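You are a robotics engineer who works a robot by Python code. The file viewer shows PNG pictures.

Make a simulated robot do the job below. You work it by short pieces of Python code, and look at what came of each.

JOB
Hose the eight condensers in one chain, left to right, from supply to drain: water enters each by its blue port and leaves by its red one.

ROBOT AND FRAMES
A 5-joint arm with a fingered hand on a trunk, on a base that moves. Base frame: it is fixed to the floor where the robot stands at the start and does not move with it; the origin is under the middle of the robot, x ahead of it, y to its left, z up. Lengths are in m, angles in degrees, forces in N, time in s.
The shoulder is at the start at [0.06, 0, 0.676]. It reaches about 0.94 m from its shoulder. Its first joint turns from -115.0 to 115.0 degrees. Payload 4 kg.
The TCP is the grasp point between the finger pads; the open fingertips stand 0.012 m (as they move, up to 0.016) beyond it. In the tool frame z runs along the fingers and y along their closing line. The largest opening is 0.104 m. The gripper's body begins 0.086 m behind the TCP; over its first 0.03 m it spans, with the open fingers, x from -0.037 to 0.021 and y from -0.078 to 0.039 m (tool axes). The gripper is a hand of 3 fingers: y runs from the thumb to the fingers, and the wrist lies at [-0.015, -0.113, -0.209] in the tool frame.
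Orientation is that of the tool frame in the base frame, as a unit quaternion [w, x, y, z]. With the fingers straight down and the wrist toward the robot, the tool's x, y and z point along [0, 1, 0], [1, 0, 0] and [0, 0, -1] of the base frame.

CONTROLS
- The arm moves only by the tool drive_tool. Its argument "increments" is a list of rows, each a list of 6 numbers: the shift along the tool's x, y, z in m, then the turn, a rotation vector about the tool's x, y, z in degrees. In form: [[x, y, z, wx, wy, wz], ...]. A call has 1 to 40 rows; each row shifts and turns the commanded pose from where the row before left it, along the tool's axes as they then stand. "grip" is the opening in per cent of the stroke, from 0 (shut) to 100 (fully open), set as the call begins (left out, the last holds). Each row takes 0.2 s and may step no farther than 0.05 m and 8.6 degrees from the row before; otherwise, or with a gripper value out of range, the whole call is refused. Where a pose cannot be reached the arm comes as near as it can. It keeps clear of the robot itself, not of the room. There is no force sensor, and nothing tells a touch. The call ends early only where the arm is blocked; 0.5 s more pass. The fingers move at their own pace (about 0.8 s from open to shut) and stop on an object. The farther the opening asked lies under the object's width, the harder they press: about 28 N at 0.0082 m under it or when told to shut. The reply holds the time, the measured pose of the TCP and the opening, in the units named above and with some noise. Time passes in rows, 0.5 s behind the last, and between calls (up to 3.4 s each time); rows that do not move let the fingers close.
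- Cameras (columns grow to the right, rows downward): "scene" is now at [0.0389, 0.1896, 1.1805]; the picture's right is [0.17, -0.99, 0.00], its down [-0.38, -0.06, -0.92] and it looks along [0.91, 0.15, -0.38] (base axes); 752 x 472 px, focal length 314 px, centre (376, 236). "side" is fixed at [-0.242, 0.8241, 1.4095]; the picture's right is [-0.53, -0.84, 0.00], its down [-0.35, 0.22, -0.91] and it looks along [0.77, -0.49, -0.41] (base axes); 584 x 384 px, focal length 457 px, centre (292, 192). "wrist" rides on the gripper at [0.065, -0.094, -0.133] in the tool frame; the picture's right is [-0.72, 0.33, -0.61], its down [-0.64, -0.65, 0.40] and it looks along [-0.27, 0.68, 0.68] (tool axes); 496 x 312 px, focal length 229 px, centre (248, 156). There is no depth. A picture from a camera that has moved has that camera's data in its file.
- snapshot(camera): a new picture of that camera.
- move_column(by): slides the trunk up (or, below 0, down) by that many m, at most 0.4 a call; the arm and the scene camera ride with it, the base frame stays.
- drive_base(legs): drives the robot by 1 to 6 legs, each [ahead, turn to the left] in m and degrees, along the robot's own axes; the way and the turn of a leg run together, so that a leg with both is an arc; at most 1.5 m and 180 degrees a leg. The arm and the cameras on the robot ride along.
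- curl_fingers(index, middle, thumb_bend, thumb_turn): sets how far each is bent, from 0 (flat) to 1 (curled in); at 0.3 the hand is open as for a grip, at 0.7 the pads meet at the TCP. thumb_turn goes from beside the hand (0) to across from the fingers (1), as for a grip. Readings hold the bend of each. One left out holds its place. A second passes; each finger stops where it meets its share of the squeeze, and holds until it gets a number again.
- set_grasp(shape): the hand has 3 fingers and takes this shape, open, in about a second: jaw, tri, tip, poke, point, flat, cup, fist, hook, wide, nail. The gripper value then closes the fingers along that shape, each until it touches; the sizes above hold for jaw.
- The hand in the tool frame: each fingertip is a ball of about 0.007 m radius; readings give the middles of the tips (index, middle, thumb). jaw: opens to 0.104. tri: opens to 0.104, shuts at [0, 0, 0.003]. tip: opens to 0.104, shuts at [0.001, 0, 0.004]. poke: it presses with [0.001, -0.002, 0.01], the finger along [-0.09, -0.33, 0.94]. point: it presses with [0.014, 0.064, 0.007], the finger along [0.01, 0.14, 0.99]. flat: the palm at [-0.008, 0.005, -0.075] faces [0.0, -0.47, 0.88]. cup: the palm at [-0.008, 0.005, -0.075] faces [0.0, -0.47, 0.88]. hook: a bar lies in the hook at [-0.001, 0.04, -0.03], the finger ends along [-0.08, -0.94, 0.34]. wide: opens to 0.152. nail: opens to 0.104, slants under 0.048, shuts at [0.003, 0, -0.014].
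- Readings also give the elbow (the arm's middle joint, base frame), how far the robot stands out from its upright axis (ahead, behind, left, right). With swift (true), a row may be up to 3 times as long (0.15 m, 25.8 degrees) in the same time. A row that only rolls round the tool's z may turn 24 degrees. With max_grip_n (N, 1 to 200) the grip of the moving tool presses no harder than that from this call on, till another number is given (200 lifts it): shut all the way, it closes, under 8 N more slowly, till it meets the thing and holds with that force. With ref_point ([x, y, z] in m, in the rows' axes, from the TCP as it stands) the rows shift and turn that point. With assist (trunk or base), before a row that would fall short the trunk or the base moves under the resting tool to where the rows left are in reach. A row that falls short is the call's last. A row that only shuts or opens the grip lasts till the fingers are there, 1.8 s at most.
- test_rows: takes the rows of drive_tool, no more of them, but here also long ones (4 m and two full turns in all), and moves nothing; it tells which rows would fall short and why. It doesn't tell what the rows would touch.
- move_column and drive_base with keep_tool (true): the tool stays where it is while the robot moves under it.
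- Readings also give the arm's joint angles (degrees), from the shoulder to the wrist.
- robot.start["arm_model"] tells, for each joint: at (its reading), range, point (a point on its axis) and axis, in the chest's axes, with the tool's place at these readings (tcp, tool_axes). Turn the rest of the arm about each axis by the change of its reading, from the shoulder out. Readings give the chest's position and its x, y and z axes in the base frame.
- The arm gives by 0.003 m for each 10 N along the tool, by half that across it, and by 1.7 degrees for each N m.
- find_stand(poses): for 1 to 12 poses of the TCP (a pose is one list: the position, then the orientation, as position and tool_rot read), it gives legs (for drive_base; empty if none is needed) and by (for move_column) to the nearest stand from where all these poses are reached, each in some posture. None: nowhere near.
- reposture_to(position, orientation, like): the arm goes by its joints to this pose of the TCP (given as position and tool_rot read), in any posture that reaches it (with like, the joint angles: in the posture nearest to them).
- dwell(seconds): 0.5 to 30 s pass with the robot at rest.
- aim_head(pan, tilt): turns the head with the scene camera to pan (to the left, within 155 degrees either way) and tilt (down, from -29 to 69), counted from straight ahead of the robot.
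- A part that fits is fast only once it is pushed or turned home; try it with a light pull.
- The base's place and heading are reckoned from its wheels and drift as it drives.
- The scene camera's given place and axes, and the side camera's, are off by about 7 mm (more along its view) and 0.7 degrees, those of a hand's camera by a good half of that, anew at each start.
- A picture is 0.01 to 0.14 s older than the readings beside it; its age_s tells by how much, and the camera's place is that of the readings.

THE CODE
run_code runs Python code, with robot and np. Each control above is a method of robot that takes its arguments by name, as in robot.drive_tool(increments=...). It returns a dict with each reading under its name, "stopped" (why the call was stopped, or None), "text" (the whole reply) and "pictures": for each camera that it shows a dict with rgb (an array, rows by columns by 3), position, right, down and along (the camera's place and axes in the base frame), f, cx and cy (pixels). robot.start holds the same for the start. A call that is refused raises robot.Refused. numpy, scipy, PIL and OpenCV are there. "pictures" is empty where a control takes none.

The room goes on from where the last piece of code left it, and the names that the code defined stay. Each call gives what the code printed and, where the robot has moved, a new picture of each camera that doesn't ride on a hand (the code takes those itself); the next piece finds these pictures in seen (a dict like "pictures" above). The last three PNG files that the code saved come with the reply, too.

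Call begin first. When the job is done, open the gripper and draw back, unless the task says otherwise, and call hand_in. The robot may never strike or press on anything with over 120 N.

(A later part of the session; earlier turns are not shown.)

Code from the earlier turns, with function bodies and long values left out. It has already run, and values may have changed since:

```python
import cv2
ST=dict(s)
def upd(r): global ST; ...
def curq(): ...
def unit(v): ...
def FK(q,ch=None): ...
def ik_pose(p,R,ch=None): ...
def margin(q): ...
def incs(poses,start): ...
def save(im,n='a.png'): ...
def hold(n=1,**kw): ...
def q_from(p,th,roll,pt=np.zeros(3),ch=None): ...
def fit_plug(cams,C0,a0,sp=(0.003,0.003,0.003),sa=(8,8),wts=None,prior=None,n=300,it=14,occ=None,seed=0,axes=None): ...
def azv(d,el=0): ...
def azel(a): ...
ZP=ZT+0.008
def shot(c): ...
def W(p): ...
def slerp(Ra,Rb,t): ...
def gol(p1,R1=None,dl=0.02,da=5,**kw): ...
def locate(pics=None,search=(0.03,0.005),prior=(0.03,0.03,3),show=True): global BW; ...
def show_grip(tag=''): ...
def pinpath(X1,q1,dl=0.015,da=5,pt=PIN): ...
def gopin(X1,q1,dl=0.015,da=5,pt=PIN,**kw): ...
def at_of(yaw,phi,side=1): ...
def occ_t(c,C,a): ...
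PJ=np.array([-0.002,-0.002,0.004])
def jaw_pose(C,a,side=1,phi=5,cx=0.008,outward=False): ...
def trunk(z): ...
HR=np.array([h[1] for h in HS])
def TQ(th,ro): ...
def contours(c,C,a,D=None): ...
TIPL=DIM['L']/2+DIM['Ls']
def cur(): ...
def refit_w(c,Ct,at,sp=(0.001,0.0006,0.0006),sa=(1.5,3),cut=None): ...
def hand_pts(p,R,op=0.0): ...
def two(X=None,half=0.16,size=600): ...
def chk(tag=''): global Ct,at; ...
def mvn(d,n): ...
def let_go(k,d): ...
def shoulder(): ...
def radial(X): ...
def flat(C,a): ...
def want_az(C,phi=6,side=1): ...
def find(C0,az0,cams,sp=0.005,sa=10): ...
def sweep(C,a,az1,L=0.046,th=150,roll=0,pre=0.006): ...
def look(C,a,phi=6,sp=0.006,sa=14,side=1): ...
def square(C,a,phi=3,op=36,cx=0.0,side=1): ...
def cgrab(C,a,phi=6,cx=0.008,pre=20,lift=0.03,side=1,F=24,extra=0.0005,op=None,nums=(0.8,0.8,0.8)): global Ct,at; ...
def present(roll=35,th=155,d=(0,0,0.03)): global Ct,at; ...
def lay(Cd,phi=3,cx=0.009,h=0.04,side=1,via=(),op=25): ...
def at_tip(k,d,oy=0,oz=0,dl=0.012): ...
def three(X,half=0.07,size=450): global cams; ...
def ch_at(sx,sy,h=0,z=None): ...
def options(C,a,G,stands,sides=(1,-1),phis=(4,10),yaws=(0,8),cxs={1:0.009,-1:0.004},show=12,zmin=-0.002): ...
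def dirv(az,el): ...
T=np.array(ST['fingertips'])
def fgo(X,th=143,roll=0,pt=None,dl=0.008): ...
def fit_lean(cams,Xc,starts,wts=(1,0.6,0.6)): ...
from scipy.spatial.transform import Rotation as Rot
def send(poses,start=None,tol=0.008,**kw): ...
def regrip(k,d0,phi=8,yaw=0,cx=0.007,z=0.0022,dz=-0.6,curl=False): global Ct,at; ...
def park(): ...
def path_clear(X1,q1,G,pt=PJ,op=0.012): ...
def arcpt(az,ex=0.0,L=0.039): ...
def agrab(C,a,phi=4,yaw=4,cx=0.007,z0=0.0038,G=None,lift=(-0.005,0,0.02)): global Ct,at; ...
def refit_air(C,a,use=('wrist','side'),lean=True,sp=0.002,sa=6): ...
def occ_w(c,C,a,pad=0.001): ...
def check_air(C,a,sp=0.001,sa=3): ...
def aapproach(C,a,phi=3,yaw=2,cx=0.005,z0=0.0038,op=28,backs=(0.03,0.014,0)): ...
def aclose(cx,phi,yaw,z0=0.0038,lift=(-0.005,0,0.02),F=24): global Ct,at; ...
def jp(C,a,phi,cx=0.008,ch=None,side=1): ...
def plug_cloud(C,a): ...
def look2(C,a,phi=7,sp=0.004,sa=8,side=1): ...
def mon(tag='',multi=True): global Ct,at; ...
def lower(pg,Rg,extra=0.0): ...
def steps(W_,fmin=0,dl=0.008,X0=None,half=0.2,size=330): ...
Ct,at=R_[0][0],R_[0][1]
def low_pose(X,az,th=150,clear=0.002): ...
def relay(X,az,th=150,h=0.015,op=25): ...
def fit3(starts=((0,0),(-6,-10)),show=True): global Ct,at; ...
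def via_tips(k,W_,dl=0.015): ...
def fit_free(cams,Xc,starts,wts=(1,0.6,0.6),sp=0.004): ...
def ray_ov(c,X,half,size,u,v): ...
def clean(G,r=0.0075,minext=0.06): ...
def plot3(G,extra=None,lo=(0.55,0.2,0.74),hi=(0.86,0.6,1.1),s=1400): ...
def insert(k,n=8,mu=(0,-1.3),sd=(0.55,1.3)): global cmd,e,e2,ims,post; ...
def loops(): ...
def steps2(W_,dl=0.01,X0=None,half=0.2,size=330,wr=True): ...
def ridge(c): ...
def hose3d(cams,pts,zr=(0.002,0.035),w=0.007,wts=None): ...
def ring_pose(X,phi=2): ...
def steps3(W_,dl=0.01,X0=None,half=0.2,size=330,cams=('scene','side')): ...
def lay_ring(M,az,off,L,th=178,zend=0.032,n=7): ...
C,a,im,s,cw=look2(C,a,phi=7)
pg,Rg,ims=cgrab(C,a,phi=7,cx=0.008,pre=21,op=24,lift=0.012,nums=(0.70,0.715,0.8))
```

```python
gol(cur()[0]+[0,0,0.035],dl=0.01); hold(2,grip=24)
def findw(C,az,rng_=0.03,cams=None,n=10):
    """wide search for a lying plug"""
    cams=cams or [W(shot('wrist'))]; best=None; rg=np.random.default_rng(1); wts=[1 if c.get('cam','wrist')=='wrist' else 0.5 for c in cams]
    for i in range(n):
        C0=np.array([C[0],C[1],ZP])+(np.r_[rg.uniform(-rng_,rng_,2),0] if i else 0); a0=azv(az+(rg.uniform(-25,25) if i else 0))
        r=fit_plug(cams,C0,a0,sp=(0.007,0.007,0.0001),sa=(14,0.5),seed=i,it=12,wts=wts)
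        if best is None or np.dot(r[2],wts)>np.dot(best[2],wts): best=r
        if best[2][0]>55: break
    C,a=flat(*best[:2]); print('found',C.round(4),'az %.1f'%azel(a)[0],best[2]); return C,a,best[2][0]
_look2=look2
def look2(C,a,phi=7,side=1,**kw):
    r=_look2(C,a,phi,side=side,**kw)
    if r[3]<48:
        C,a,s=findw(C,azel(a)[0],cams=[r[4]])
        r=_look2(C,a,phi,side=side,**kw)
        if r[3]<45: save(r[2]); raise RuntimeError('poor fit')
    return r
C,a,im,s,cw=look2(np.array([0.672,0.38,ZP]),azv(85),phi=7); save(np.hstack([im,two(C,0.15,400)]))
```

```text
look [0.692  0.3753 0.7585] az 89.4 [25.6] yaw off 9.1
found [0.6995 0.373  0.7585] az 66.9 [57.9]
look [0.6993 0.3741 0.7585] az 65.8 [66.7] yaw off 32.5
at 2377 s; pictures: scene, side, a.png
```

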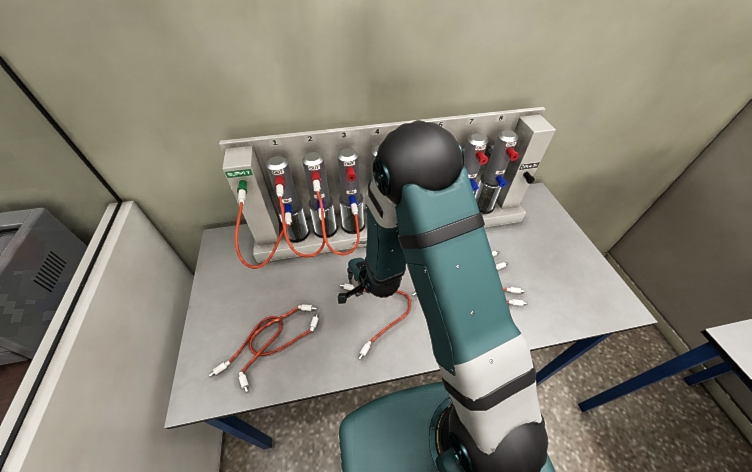

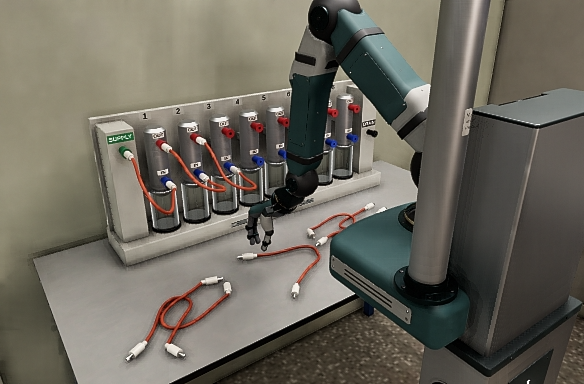

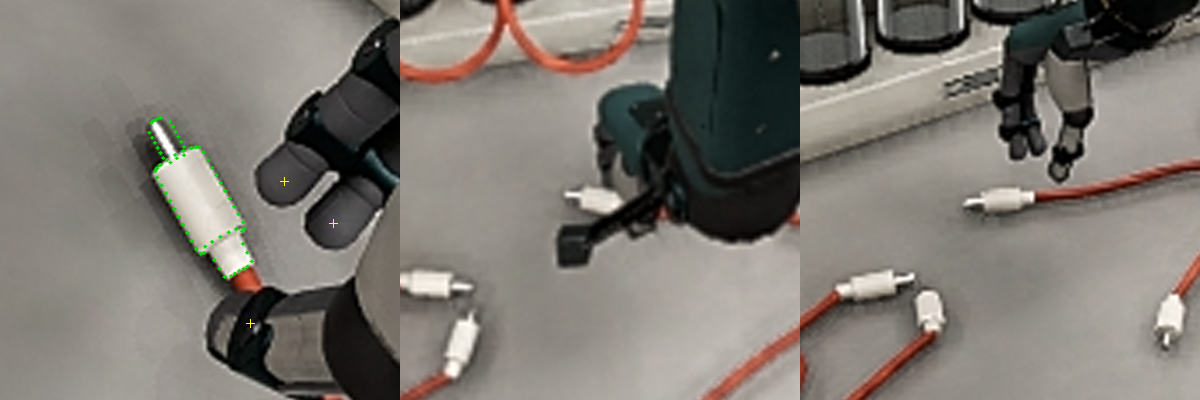

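```python
def jgrab2(C,a,phi=3,cx=0.002,op=28,F=12):
    global Ct,at
    d,pg,Rg,qg=jaw_pose(C,a,1,phi,cx); hold(1,grip=op); gol(pg+[0,0,0.022],Rg); lower(pg,Rg,-0.0003)
    hold(1,grip=0,max_grip_n=F); hold(1); show_grip('jaw'); gol(pg+[0,0,0.006],Rg,dl=0.006)
    T=np.array(ST['fingertips']); Ct=np.array([cx+0.002,(T[0,1]+T[2,1])/2,0.005]); at=at_of(0,phi); return chk('jaw')
i0=jgrab2(C,a)
if ST['finger_gap']>0.005: C,a=relay((0.64,0.375),93,th=148,h=0.005,op=25)
hold(1,grip=24); C,a,im,s,cw=look2(C,a,phi=7); save(np.hstack([cv2.resize(i0,(400,400)),im,two(C,0.15,400)]))
```

```text
down [-1.2 -0.8  0.4] tips [8.3 7.7 8.5]
jaw gap 0.0148 [[5.3, 15.8, 2.9], [-10.7, 7.7, 4.2], [1.0, -15.7, 1.7]] [0.64, 0.7, 0.63, 1.0]
jaw C [-0.4 -2.4  4.6] yaw,phi [5.7 2.2] tip [27.5  0.4  5.6] 24.4 gap 0.0106 [0.67, 0.7, 0.65, 1.0]
relay [-18.  45. 130. -28.  14.] plug el 4 height 3
over gap 0.0091 [[6.3, 11.3, 3.3], [-10.8, 6.3, 3.3], [1.0, -13.4, 3.1]] [0.68, 0.7, 0.65, 1.0]
look [0.6371 0.3753 0.7585] az 87.6 [73.9] yaw off 13.1
at 2390 s; pictures: scene, side, a.png
```

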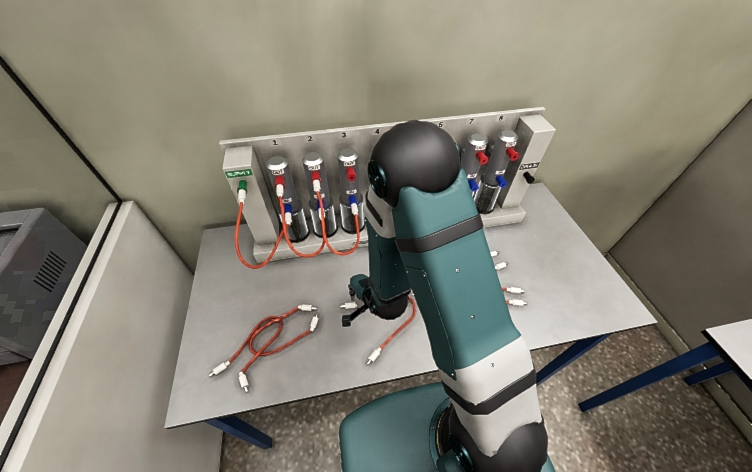

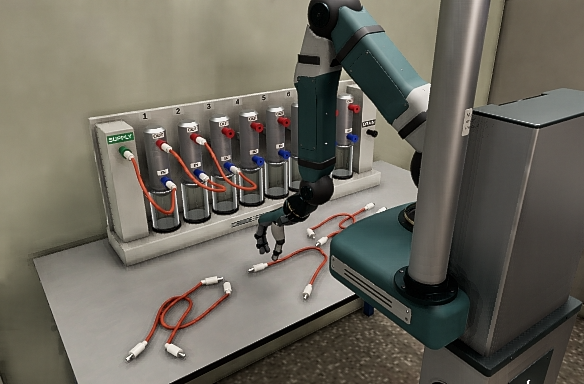

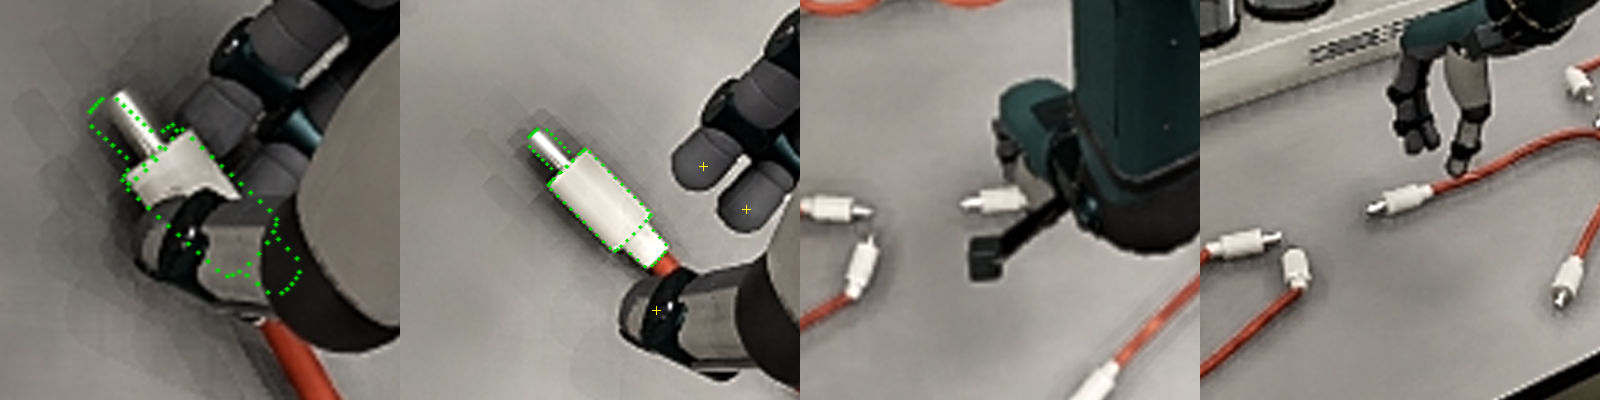

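```python
pg,Rg,ims=cgrab(C,a,phi=7,cx=0.007,pre=22,op=24,lift=0.012,nums=(0.70,0.72,0.8))
im=fit3(); save(np.hstack([cv2.resize(ims[1],(300,300)),im]))
```

```text
yaw off 13.2 [-17.  48. 135. -42.  11.] table -1 rack 153
down [ 0.4 -0.1  0.9] tips [10.6  8.7  9.6]
curl gap 0.0117 [[7.9, 16.2, 5.8], [-11.6, 12.8, 3.6], [1.2, -10.3, 2.3]] [0.62, 0.65, 0.68, 1.0]
up gap 0.0114 [[7.9, 16.2, 5.8], [-11.1, 13.5, 6.8], [0.4, -9.3, 2.8]] [0.62, 0.63, 0.67, 1.0]
grab C [8.4 1.7 5.8] yaw,phi [2.2 4.5] tip [36.4  2.8  8. ] 46.2 gap 0.0114 [0.62, 0.63, 0.67, 1.0]
in hand [8.  2.7 7.3] yaw -0.9 phi 2.6 beta 1.6 [53.4, 49.0, 44.5] gap 0.0114
at 2399 s; pictures: scene, side, a.png
```

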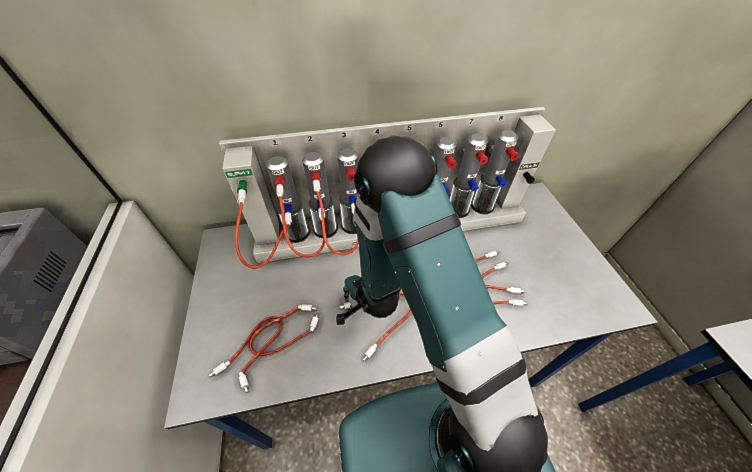

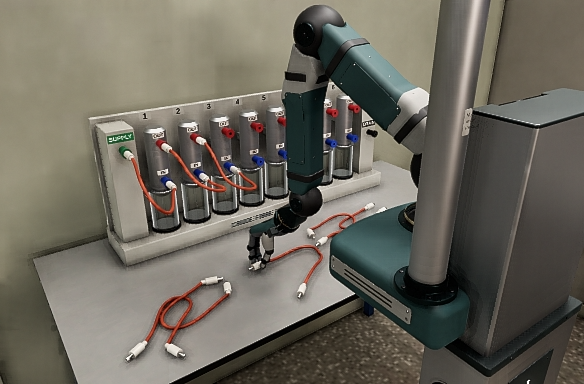

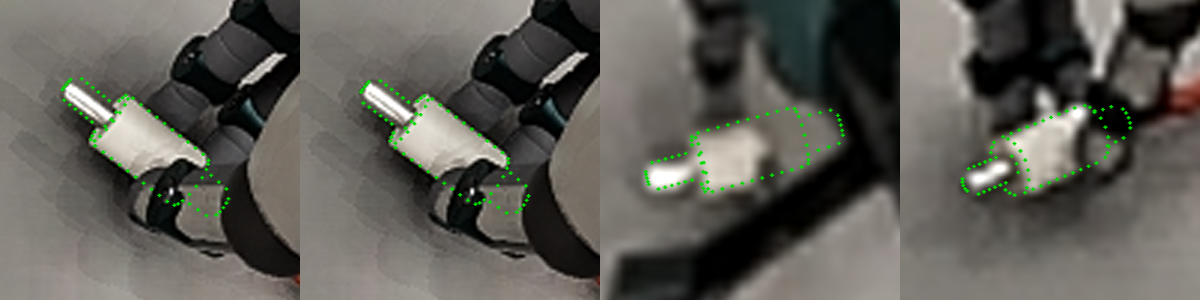

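```python
C,a=relay((0.638,0.375),90,th=148,h=0.003,op=27)
hold(1,grip=24); C,a,im,s,cw=look2(C,a,phi=10)
pg,Rg,ims=cgrab(C,a,phi=10,cx=0.007,pre=22,op=24,lift=0.012,nums=(0.70,0.745,0.8))
im=fit3(); save(np.hstack([cv2.resize(ims[1],(300,300)),im]))
```

```text
relay [-16.  45. 133. -30.  23.] plug el 10 height 4
over gap 0.0108 [[7.7, 15.3, 5.6], [-11.1, 13.1, 7.8], [0.4, -9.3, 2.8]] [0.62, 0.63, 0.67, 1.0]
look [0.6345 0.3751 0.7585] az 92.4 [70.5] yaw off 4.5
yaw off 4.7 [-17.  49. 136. -45.  15.] table -1 rack 156
down [ 0.8 -0.8  0.5] tips [10.6  7.4  9.6]
curl gap 0.0116 [[7.3, 12.7, 5.9], [-11.0, 9.7, 1.7], [1.8, -13.2, 4.0]] [0.62, 0.7, 0.68, 1.0]
up gap 0.0117 [[7.3, 12.7, 5.9], [-11.6, 8.8, 0.8], [1.8, -13.2, 4.0]] [0.62, 0.7, 0.69, 1.0]
grab C [ 8.8 -1.6  5.8] yaw,phi [3.5 9.5] tip [36.4  0.2 10.4] 52.4 gap 0.0117 [0.62, 0.7, 0.69, 1.0]
in hand [ 8.7 -1.4  6.1] yaw 3.5 phi 9.5 beta 9.7 [52.2, 45.7, 42.7] gap 0.0117
at 2417 s; pictures: scene, side, a.png
```

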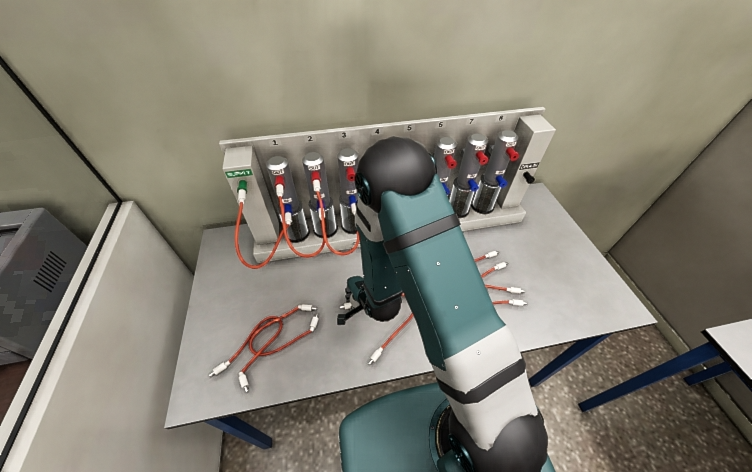

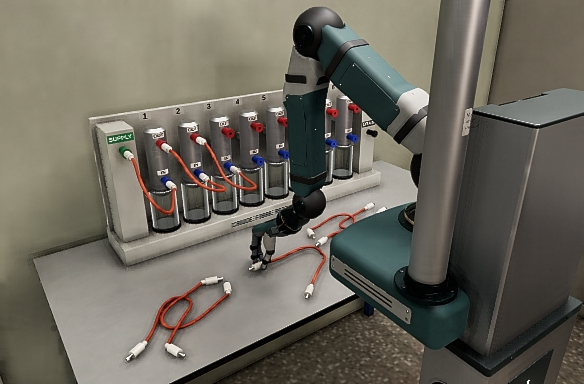

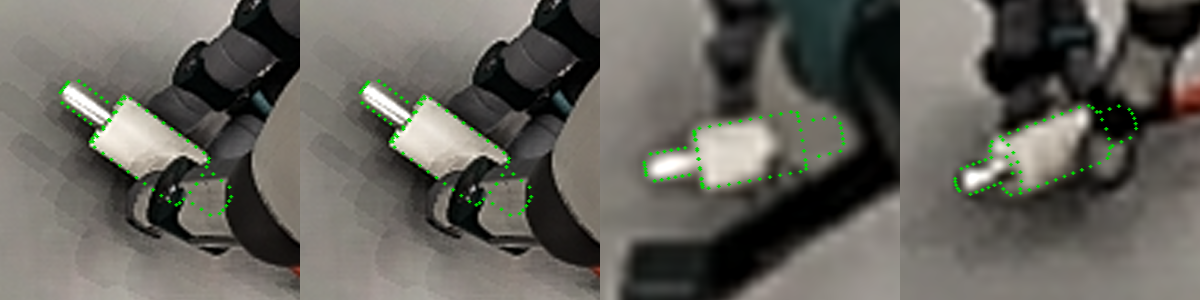

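```python
gopin(np.array([0.60,0.31,0.90]),TQ(158,20),pt=PJ,dl=0.015,da=5)
gopin(np.array([0.63,0.26,1.05]),TQ(166,50),pt=PJ,dl=0.015,da=6)
im=fit3(); show_grip(); save(np.vstack([im,two(np.array([0.62,0.26,0.92]),0.2,450)]))
```

```text
Traceback (most recent call last):
  File "code292", line 1, in <module>
    gopin(np.array([0.60,0.31,0.90]),TQ(158,20),pt=PJ,dl=0.015,da=5)
    ~~~~~^^^^^^^^^^^^^^^^^^^^^^^^^^^^^^^^^^^^^^^^^^^^^^^^^^^^^^^^^^^
  File "code44", line 29, in gopin
    return send(P,**kw)
  File "code199", line 15, in send
    if err>tol: raise RuntimeError('missed by %.4f: %s'%(err,r['text'][-200:]))
                ^^^^^^^^^^^^^^^^^^^^^^^^^^^^^^^^^^^^^^^^^^^^^^^^^^^^^^^^^^^^^^^
RuntimeError: missed by 0.1470:  5.1]
stands out: [0.506, 0.286, 0.326, 0.326]
chest position: [0.177, 0.1973, 1.1219]
chest axes: [[0.9959, 0.0909, 0.0], [-0.0909, 0.9959, -0.0001], [0.0, 0.0001, 1.0]]
head pan, tilt: [-10.1, 49.8]
at 2418 s; pictures: scene, side
```

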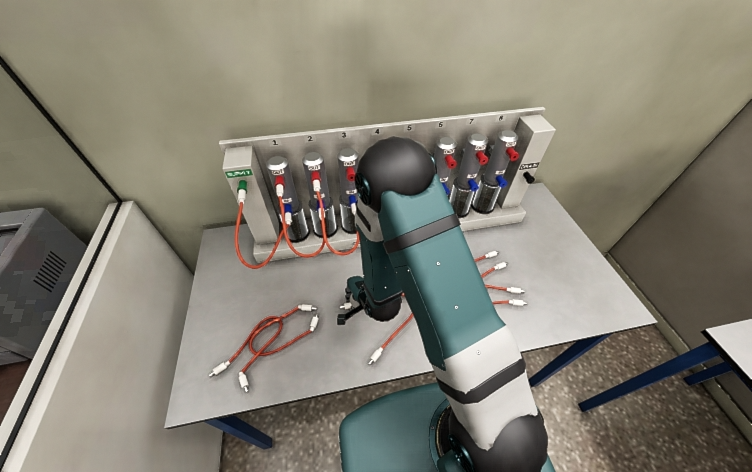

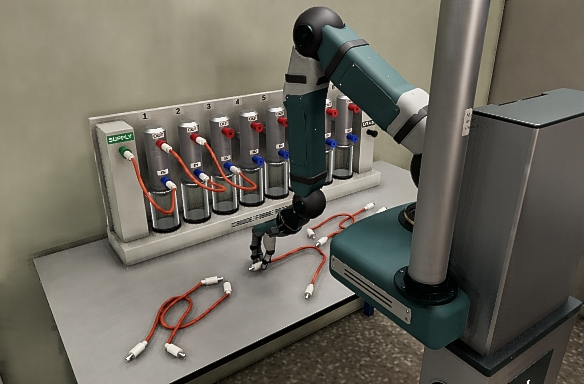

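```python
print(ST['text'][:900]); print(curq(),cur()[0])
P,m=pinpath(np.array([0.60,0.31,0.90]),TQ(158,20),0.015,5,PJ); print(m,[ik_pose(*p_)[0].round(0).tolist() for p_ in P[::3]])
print(robot.test_rows(increments=incs(P,cur()))['text'][:700])
```

```text
clock: 2417.6
position: [0.6152, 0.3837, 0.7709]
tool_rot: [-0.053, 0.638, 0.765, 0.072]
finger_gap: 0.0117
shape: fingers
bend: [0.62, 0.7, 0.69, 1.0]
fingertips: [[0.0073, 0.0127, 0.0059], [-0.0116, 0.0088, 0.0008], [0.0018, -0.0132, 0.004]]
joint angles: [-17.1, 46.8, 0.0, 136.5, 0.0, -43.9, 15.5]
elbow: [0.4904, 0.3057, 1.3264]
out of reach, approached as far as the arm can: row 1 (row 1: the arm can't take that pose from this posture; short by 0.014 m and 3.0 degrees)
joints allow a turn about the tool's z of: [0.0, 0.0]
trunk travel left (down, up): [-0.634, 0.356]
robot x, y, heading: [0.1744, 0.2, 5.1]
stands out: [0.506, 0.286, 0.326, 0.326]
chest position: [0.177, 0.1973, 1.1219]
chest axes: [[0.9959, 0.0909, 0.0], [-0.0909, 0.9959, -0.0001], [0.0, 0.0001, 1.0]]
head pan, tilt: [-10.1, 49.8]
[-17.1  46.8 136.5 -43.9  15.5] [0.6359 0.368  0.7719]
6.141692224966846 [[-16.0, 43.0, 138.0, -40.0, 16.0], [-14.0, 33.0, 140.0, -26.0, 17.0], [-12.0, 24.0, 141.0, -12.0, 19.0], [-10.0, 15.0, 140.0, 3.0, 20.0]]
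every row is in reach
fingertips at the last pose, as now bent (base frame): [[0.598, 0.333, 0.895], [0.594, 0.314, 0.899], [0.573, 0.326, 0.904]]
at 2418 s; pictures: scene, side
```

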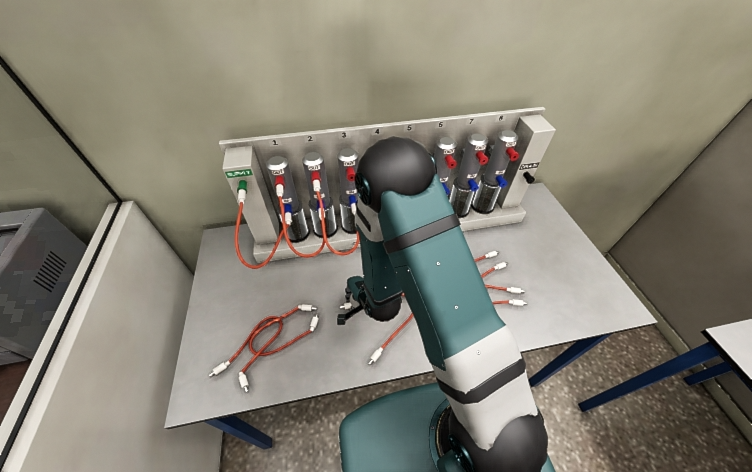

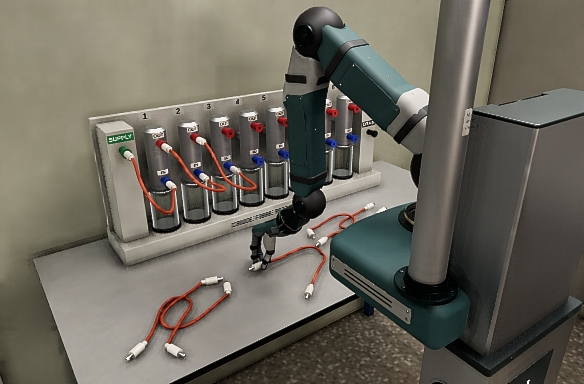

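```python
gopin(np.array([0.60,0.31,0.90]),TQ(158,20),pt=PJ,dl=0.015,da=5)
gopin(np.array([0.63,0.26,1.05]),TQ(166,50),pt=PJ,dl=0.015,da=6)
im=fit3(); show_grip(); save(np.vstack([im,two(np.array([0.62,0.26,0.92]),0.2,450)]))
```

```text
in hand [ 9.3 -1.1  5.3] yaw -1.4 phi -5.3 beta -5.1 [48.6, 28.5, 52.1] gap 0.0116
 gap 0.0116 [[7.3, 12.7, 5.9], [-11.0, 7.8, 0.0], [-0.6, -13.0, 3.7]] [0.63, 0.71, 0.69, 1.0]
at 2426 s; pictures: scene, side, a.png
```

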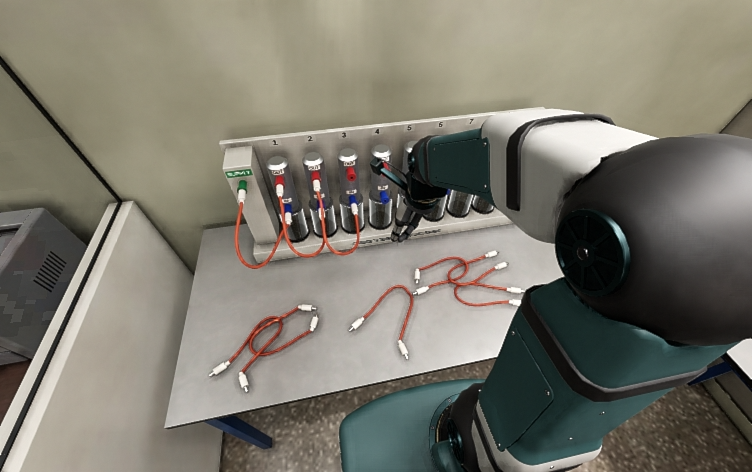

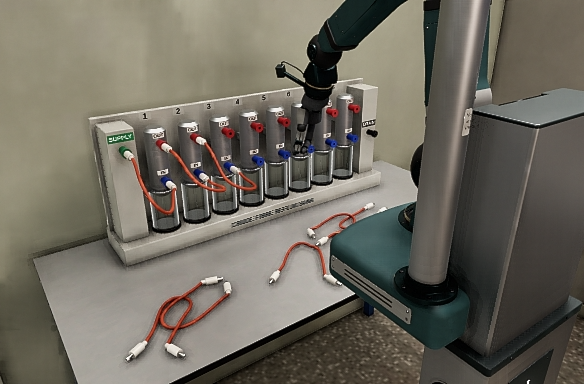

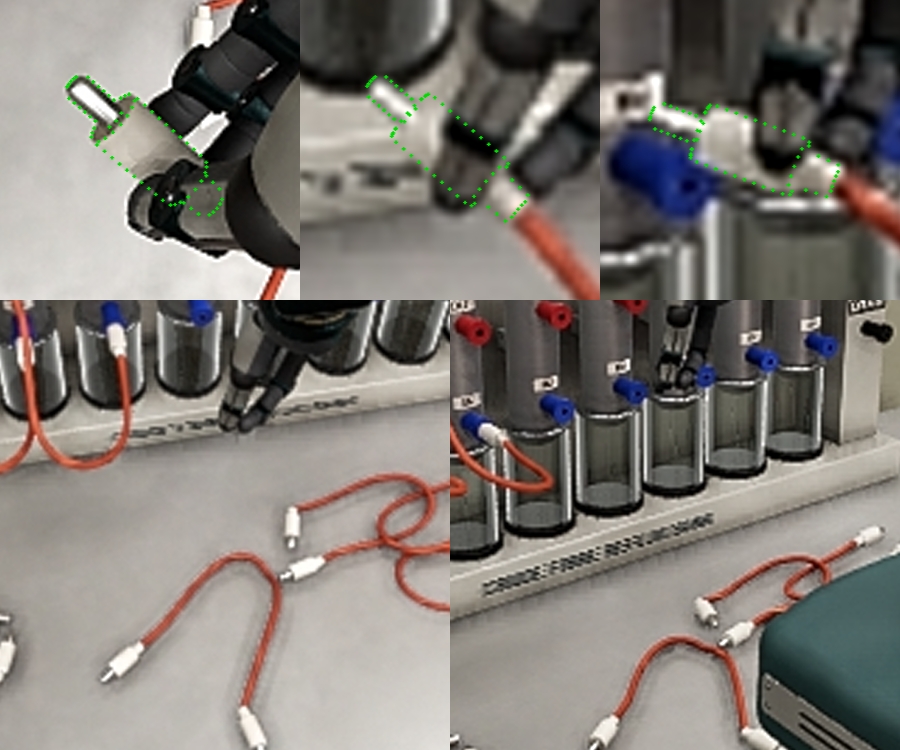

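```python
def send(poses,start=None,tol=0.008,retry=True,**kw):
    for p,R in poses:
        q,e,x=ik_pose(p,R)
        if margin(q)<0 or x>-0.0005: raise RuntimeError('out of reach %s %.3f'%(q,x))
    st=start or cur(); P=[]; last=st
    for p,R in poses:
        n=int(max(1,np.ceil(np.linalg.norm(p-last[0])/0.048),np.ceil(np.degrees(Rot.from_matrix(last[1].T@R).magnitude())/8.4)))
        P+=[(last[0]+(p-last[0])*k/n,slerp(last[1],R,k/n)) for k in range(1,n)]+[(p,R)]; last=(p,R)
    rows=incs(P,st)
    for i in range(0,len(rows),40):
        r=upd(robot.drive_tool(increments=rows[i:i+40],**kw))
        if r['stopped']: raise RuntimeError('stopped: '+r['text'][-300:])
        if i==0 and retry and 'as far as the arm can: row 1 ' in r['text']:
            print('row 1 fell short, once more'); return send(poses,None,tol,False,**kw)
    err=np.linalg.norm(cur()[0]-poses[-1][0])
    if err>tol: raise RuntimeError('missed by %.4f: %s'%(err,[l for l in r['text'].split('\n') if 'reach' in l or 'block' in l]))
    return r
def yp(a): return np.degrees(np.arcsin(a[...,1])),np.degrees(np.arctan2(a[...,2],np.abs(a[...,0])))
REF=None
_refit_w=refit_w
def refit_w(c,Ct,at,sp=(0.001,0.0006,0.0006),sa=(1.5,3),cut=None):
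    """with REF (last three-camera fit): the plug may mainly turn about the thumb-index line"""
    if REF is None: return _refit_w(c,Ct,at,sp,sa,cut)
    occ=occ_t(c,Ct,at)
    if cut is not None:
        P=contours(c,Ct[None],at[None])[0][0]; occ=occ*(((P-Ct)@at)<TIPL-cut)
    C0,a0=REF; ray_=unit(C0-c['position']); y0,f0=yp(a0)
    def pr(C,a):
        y,f=yp(a); return 0.5*(((C-a*0.005)-(C0-a0*0.005))@ray_/0.0003)**2+0.5*(((y-y0)-0.27*(f-f0))/0.7)**2+0.5*((f-f0)/6)**2
    C,a,sc_=fit_plug([c],Ct,at,sp=sp,sa=(max(sa[0],2),max(sa[1],4)),occ=[occ],axes=np.array([0,1.,0]),it=10,n=200,prior=pr)
    return C,a,sc_[0]
_fit3=fit3
def fit3(starts=((0,0),(-4,-12))):
    global REF
    im=_fit3(starts); REF=(Ct.copy(),at.copy()); return im
_cgrab=cgrab
def cgrab(*a,**k):
    global REF
    REF=None; return _cgrab(*a,**k)
_aclose=aclose
def aclose(*a,**k):
    global REF
    REF=None; return _aclose(*a,**k)
_jgrab2=jgrab2
def jgrab2(*a,**k):
    global REF
    REF=None; return _jgrab2(*a,**k)
upd(robot.set_grasp(shape='jaw')); hold(1,grip=24)
cs_=W(shot('scene')); cd_=W(shot('side')); C,a,s=findw([0.575,0.375],130,0.015,[cs_,cd_])
trunk(1.16); gopin(np.array([0.59,0.33,0.87]),TQ(158,5),pt=PJ,dl=0.03,da=8)
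C,a,im,s,cw=look2(C,a,phi=3); i0=jgrab2(C,a)
if ST['finger_gap']>0.005: C,a=relay((0.635,0.385),97,th=148,h=0.005,op=25)
hold(1,grip=24); C,a,im,s,cw=look2(C,a,phi=8); save(np.hstack([cv2.resize(i0,(400,400)),im,two(C,0.17,400)]))
```

```text
found [0.5793 0.3605 0.7585] az 127.5 [61.8, 50.9]
Traceback (most recent call last):
  File "code295", line 51, in <module>
    C,a,im,s,cw=look2(C,a,phi=3); i0=jgrab2(C,a)
                ~~~~~^^^^^^^^^^^
  File "code288", line 13, in look2
    r=_look2(C,a,phi,side=side,**kw)
  File "code236", line 9, in look2
    gopin(ph+Rh@PJ,ik_pose(ph,Rh)[0],pt=PJ,dl=0.02,da=7); hold(1); cw=W(shot('wrist')); best=None
    ~~~~~^^^^^^^^^^^^^^^^^^^^^^^^^^^^^^^^^^^^^^^^^^^^^^^
  File "code44", line 28, in gopin
    if m<0.5: raise RuntimeError('path margin %.1f'%m)
              ^^^^^^^^^^^^^^^^^^^^^^^^^^^^^^^^^^^^^^^^
RuntimeError: path margin 0.1
at 2432 s; pictures: scene, side
```

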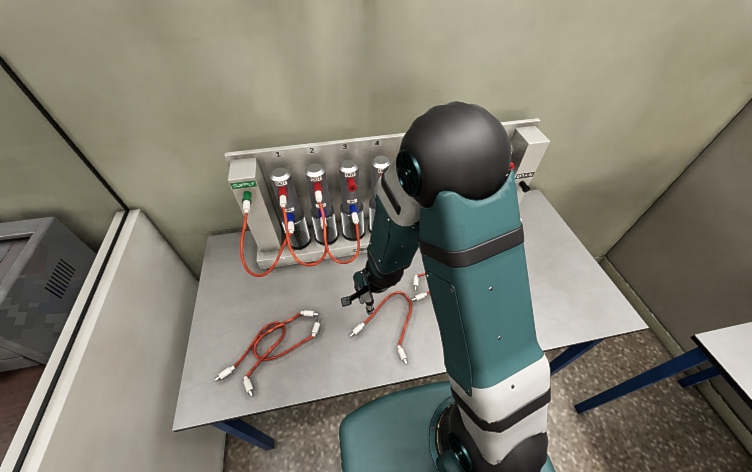

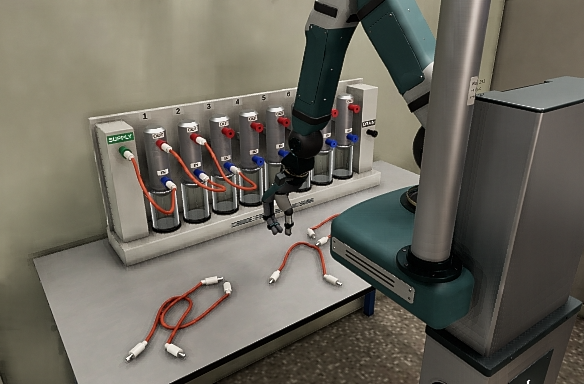

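```python
upd(robot.drive_base(legs=[[-0.05,0]])); locate(); print(shoulder())
C,a,im,s,cw=look2(C,a,phi=3); i0=jgrab2(C,a)
if ST['finger_gap']>0.005: C,a=relay((0.635,0.385),94,th=148,h=0.005,op=25)
hold(1,grip=24); C,a,im,s,cw=look2(C,a,phi=8); save(np.hstack([cv2.resize(i0,(400,400)),im,two(C,0.17,400)]))
```

```text
locate n [7] shift mm/deg [0.31 0.13 0.01] med px 0.03
locate n [7] shift mm/deg [ 0.02 -0.09  0.01] med px 0.03
[0.1964 0.2038 1.1584]
look [0.5789 0.3638 0.7585] az 126.6 [71.3] yaw off -21.4
down [-0.9  0.   0. ] tips [8.  6.5 8.4]
jaw gap 0.0141 [[5.3, 9.3, 3.7], [-11.4, 13.4, 4.1], [0.6, -16.1, 2.5]] [0.69, 0.65, 0.63, 1.0]
jaw C [ 1.5 -3.5  4.4] yaw,phi [-7.   7.5] tip [29.1 -7.   8.1] 29.5 gap 0.0133 [0.69, 0.66, 0.63, 1.0]
relay [-16.  54. 120. -26.  26.] plug el 7 height 6
over gap 0.0122 [[5.3, 9.3, 3.7], [-11.4, 13.4, 4.1], [0.8, -16.0, 2.9]] [0.68, 0.66, 0.64, 1.0]
look [0.6353 0.3849 0.7585] az 103.4 [71.6] yaw off -4.8
at 2448 s; pictures: scene, side, a.png
```

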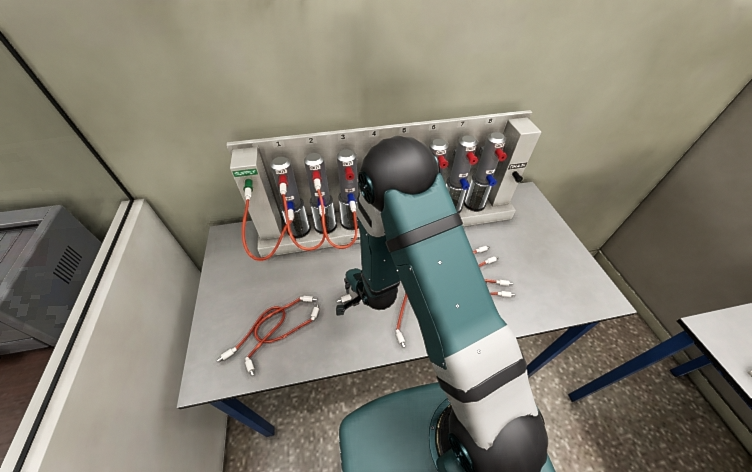

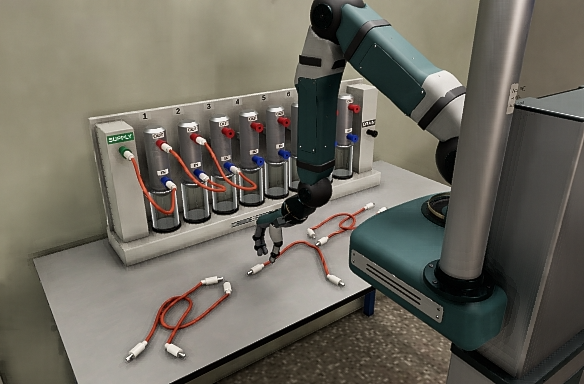

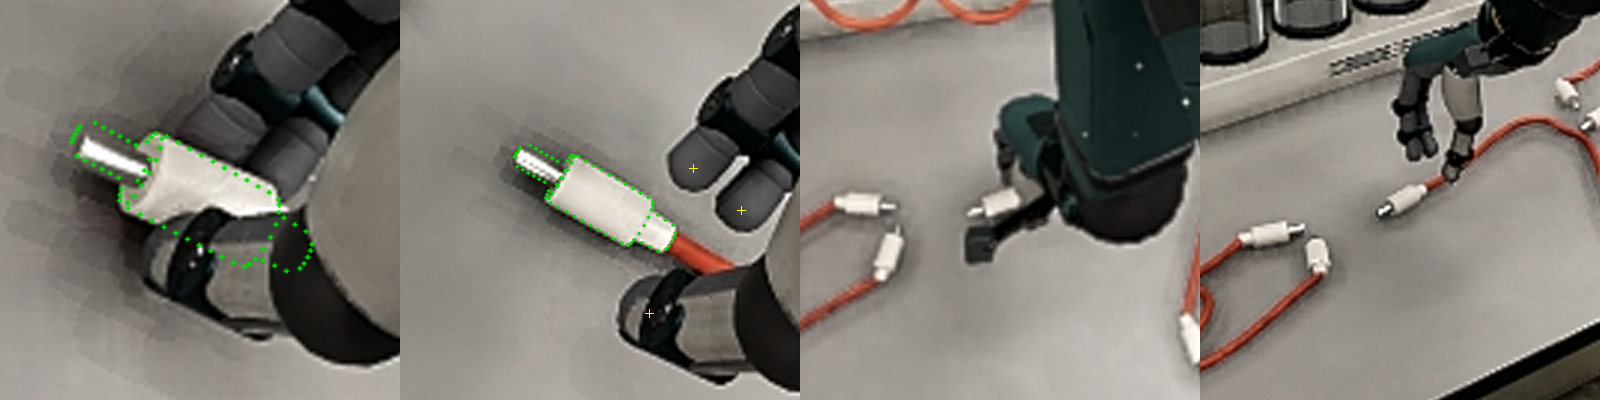

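```python
i0=jgrab2(C,a)
if ST['finger_gap']>0.005: C,a=relay((0.635,0.395),90,th=148,h=0.004,op=25)
hold(1,grip=24); C,a,im,s,cw=look2(C,a,phi=8); save(np.hstack([cv2.resize(i0,(400,400)),im,two(C,0.17,400)]))
```

```text
down [-0.2 -0.3  0.4] tips [7.9 7.3 9.1]
jaw gap 0.008 [[5.6, 9.8, 3.6], [-11.3, 11.5, 3.4], [0.4, -15.3, 3.3]] [0.67, 0.67, 0.66, 1.0]
jaw C [ 1.7 -2.9  4.4] yaw,phi [0.4 3.1] tip [29.8 -2.7  5.9] 41.6 gap 0.008 [0.67, 0.67, 0.66, 1.0]
relay [-17.  54. 119. -25.  23.] plug el 9 height 5
over gap 0.0078 [[5.6, 9.8, 3.6], [-11.3, 11.5, 3.4], [0.4, -15.3, 3.3]] [0.67, 0.67, 0.66, 1.0]
look [0.6322 0.3925 0.7585] az 101.2 [72.8] yaw off -1.5
at 2460 s; pictures: scene, side, a.png
```

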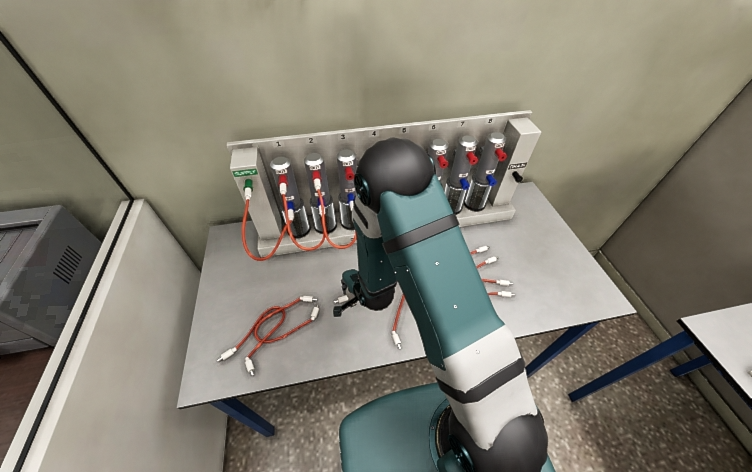

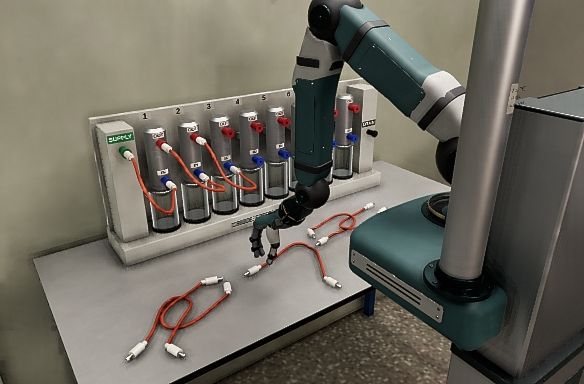

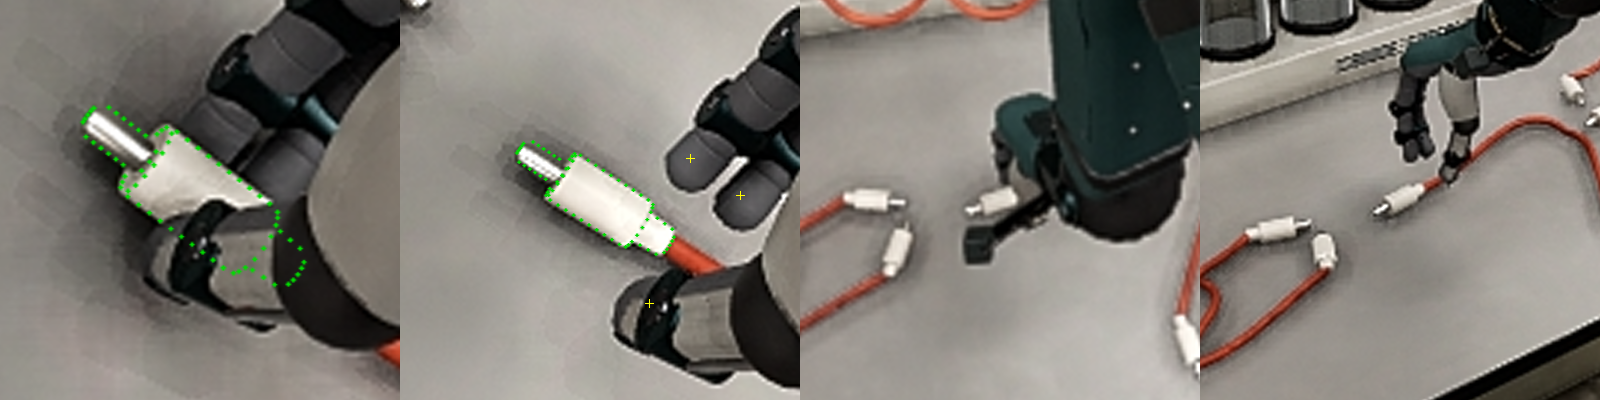

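```python
i0=jgrab2(C,a)
if ST['finger_gap']>0.005: C,a=relay((0.655,0.405),84,th=150,h=0.004,op=25)
hold(1,grip=24); C,a,im,s,cw=look2(C,azv(92),phi=8); save(np.hstack([cv2.resize(i0,(400,400)),im,two(C,0.17,400)]))
```

```text
down [-0.5 -0.4  0.7] tips [8.7 7.7 9. ]
jaw gap 0.0077 [[5.8, 9.8, 5.2], [-10.5, 10.7, 3.4], [-0.2, -16.6, 2.9]] [0.67, 0.68, 0.65, 1.0]
jaw C [ 2.7 -3.7  4.9] yaw,phi [-0.7  3.9] tip [30.7 -4.   6.8] 46.6 gap 0.0062 [0.67, 0.67, 0.65, 1.0]
relay [-17.  54. 115. -19.  30.] plug el 11 height 7
over gap 0.0062 [[5.8, 9.8, 5.2], [-10.5, 10.7, 3.4], [-0.2, -16.6, 2.9]] [0.67, 0.67, 0.65, 1.0]
look [0.6501 0.4036 0.7585] az 94.2 [69.8] yaw off 6.0
at 2473 s; pictures: scene, side, a.png
```

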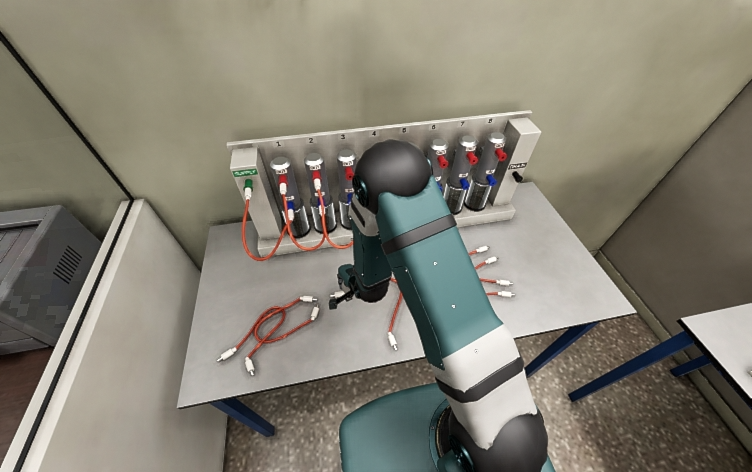

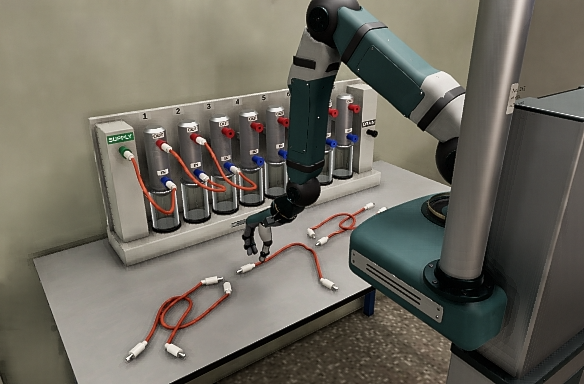

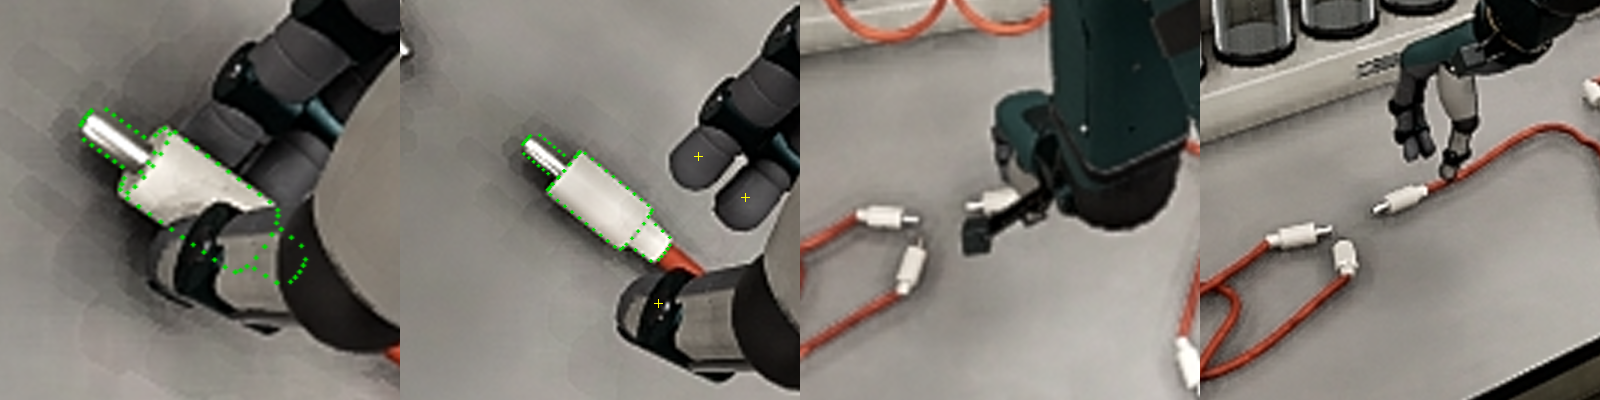

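```python
def good_grip():
    T=np.array(ST['fingertips'])*1000; return ST['finger_gap']>0.0092 and T[0,2]>-0.3 and T[1,2]>-4.5
def path_pins(W_,dl=0.015,da=6,G=None):
    P=[]; last=cur()
    for X1,th1,ro1 in W_:
        X1=np.array(X1,float); X0=last[0]+last[1]@PJ; q0=ik_pose(*last)[0]; th0=q0[1:4].sum()
        n=int(max(1,np.ceil(np.linalg.norm(X1-X0)/dl),np.ceil(np.hypot(th1-th0,ro1-q0[4])/da)))
        Q=[q_from(X0+(X1-X0)*i/n,th0+(th1-th0)*i/n,q0[4]+(ro1-q0[4])*i/n,PJ) for i in range(1,n+1)]
        m=min(min(margin(q),-x*300) for q,x in Q)
        if m<0.5: raise RuntimeError('path margin %.1f at %s'%(m,X1))
        P+=[FK(q) for q,x in Q]; last=P[-1]
    if G is not None: print('clear',round(min((np.linalg.norm(hand_pts(p,R,0)[:,None]-G[None],axis=-1)-HR[:,None]).min() for p,R in P)*1000))
    return P
WP=[((0.63,0.34,0.84),138,35),((0.67,0.255,0.92),138,62)]
P=path_pins([((0.65,0.395,0.772),143,13)]+WP,G=loops())
pg,Rg,ims=cgrab(C,a,phi=8,cx=0.007,pre=21,op=24,lift=0.012)
if good_grip():
    send(path_pins(WP)); im=fit3(); show_grip(); save(np.vstack([im,two(np.array([0.64,0.27,0.86]),0.2,450)]))
```

```text
clear 31
yaw off 6.1 [-18.  56. 120. -36.  13.] table -1 rack 137
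down [-0.9 -1.5 -0.5] tips [9.4 6.6 7.5]
curl gap 0.0105 [[5.6, 11.9, 2.9], [-11.1, 9.3, -0.6], [1.4, -12.0, 3.0]] [0.68, 0.7, 0.68, 1.0]
up gap 0.0106 [[5.6, 11.9, 2.9], [-11.1, 9.3, -0.6], [0.9, -13.5, 3.0]] [0.68, 0.7, 0.68, 1.0]
grab C [ 8.1 -0.2  5. ] yaw,phi [ 4.5 12.3] tip [35.4  2.  10.9] 49.3 gap 0.0106 [0.68, 0.7, 0.68, 1.0]
Traceback (most recent call last):
  File "code299", line 18, in <module>
    send(path_pins(WP)); im=fit3(); show_grip(); save(np.vstack([im,two(np.array([0.64,0.27,0.86]),0.2,450)]))
    ~~~~^^^^^^^^^^^^^^^
  File "code295", line 16, in send
    if err>tol: raise RuntimeError('missed by %.4f: %s'%(err,[l for l in r['text'].split('\n') if 'reach' in l or 'block' in l]))
                ^^^^^^^^^^^^^^^^^^^^^^^^^^^^^^^^^^^^^^^^^^^^^^^^^^^^^^^^^^^^^^^^^^^^^^^^^^^^^^^^^^^^^^^^^^^^^^^^^^^^^^^^^^^^^^^^^
RuntimeError: missed by 0.1841: ["out of reach, approached as far as the arm can: row 3 (row 3: the arm can't take that pose from this posture; short by 0.012 m and 4.0 degrees)"]
at 2483 s; pictures: scene, side
```

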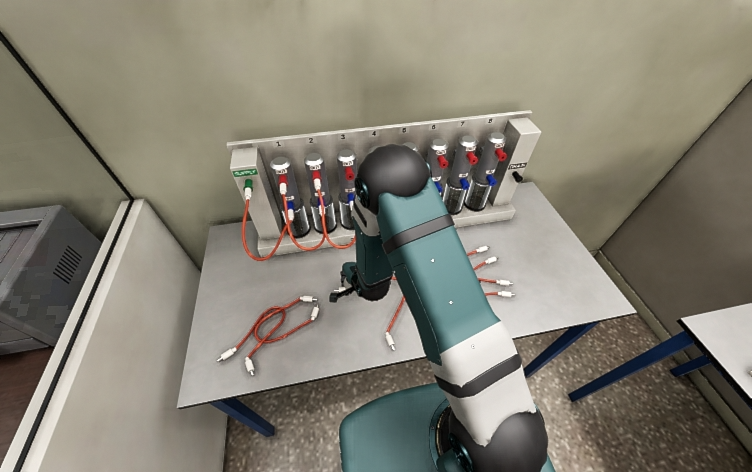

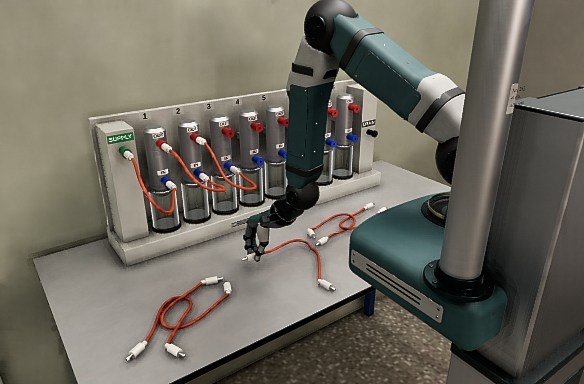

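```python
import re
def send(poses,start=None,tol=0.008,retry=2,**kw):
    for p,R in poses:
        q,e,x=ik_pose(p,R)
        if margin(q)<0 or x>-0.0005: raise RuntimeError('out of reach %s %.3f'%(q,x))
    st=start or cur(); P=[]; last=st
    for p,R in poses:
        n=int(max(1,np.ceil(np.linalg.norm(p-last[0])/0.048),np.ceil(np.degrees(Rot.from_matrix(last[1].T@R).magnitude())/8.4)))
        P+=[(last[0]+(p-last[0])*k/n,slerp(last[1],R,k/n)) for k in range(1,n)]+[(p,R)]; last=(p,R)
    rows=incs(P,st)
    for i in range(0,len(rows),40):
        r=upd(robot.drive_tool(increments=rows[i:i+40],**kw))
        if r['stopped']: raise RuntimeError('stopped: '+r['text'][-300:])
        m=re.search(r'as far as the arm can: row (\d+)',r['text'])
        if m and retry:
            j=i+int(m.group(1))-1; print('row %d fell short, resuming'%(j+1)); return send(P[j:],None,tol,retry-1,**kw)
    err=np.linalg.norm(cur()[0]-poses[-1][0])
    if err>tol: raise RuntimeError('missed by %.4f: %s'%(err,[l for l in r['text'].split('\n') if 'reach' in l or 'block' in l]))
    return r
print(ik_pose(*cur())[1])
send(path_pins(WP)); im=fit3(); show_grip(); save(np.vstack([im,two(np.array([0.64,0.27,0.86]),0.2,450)]))
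```

```text
0.127110897441639
in hand [ 8.1 -1.5  3.7] yaw 1.9 phi 12.3 beta 10.9 [32.0, 25.6, 49.2] gap 0.0106
 gap 0.0106 [[5.6, 11.9, 2.9], [-11.1, 9.3, -0.6], [0.9, -13.5, 3.0]] [0.68, 0.7, 0.68, 1.0]
at 2487 s; pictures: scene, side, a.png
```

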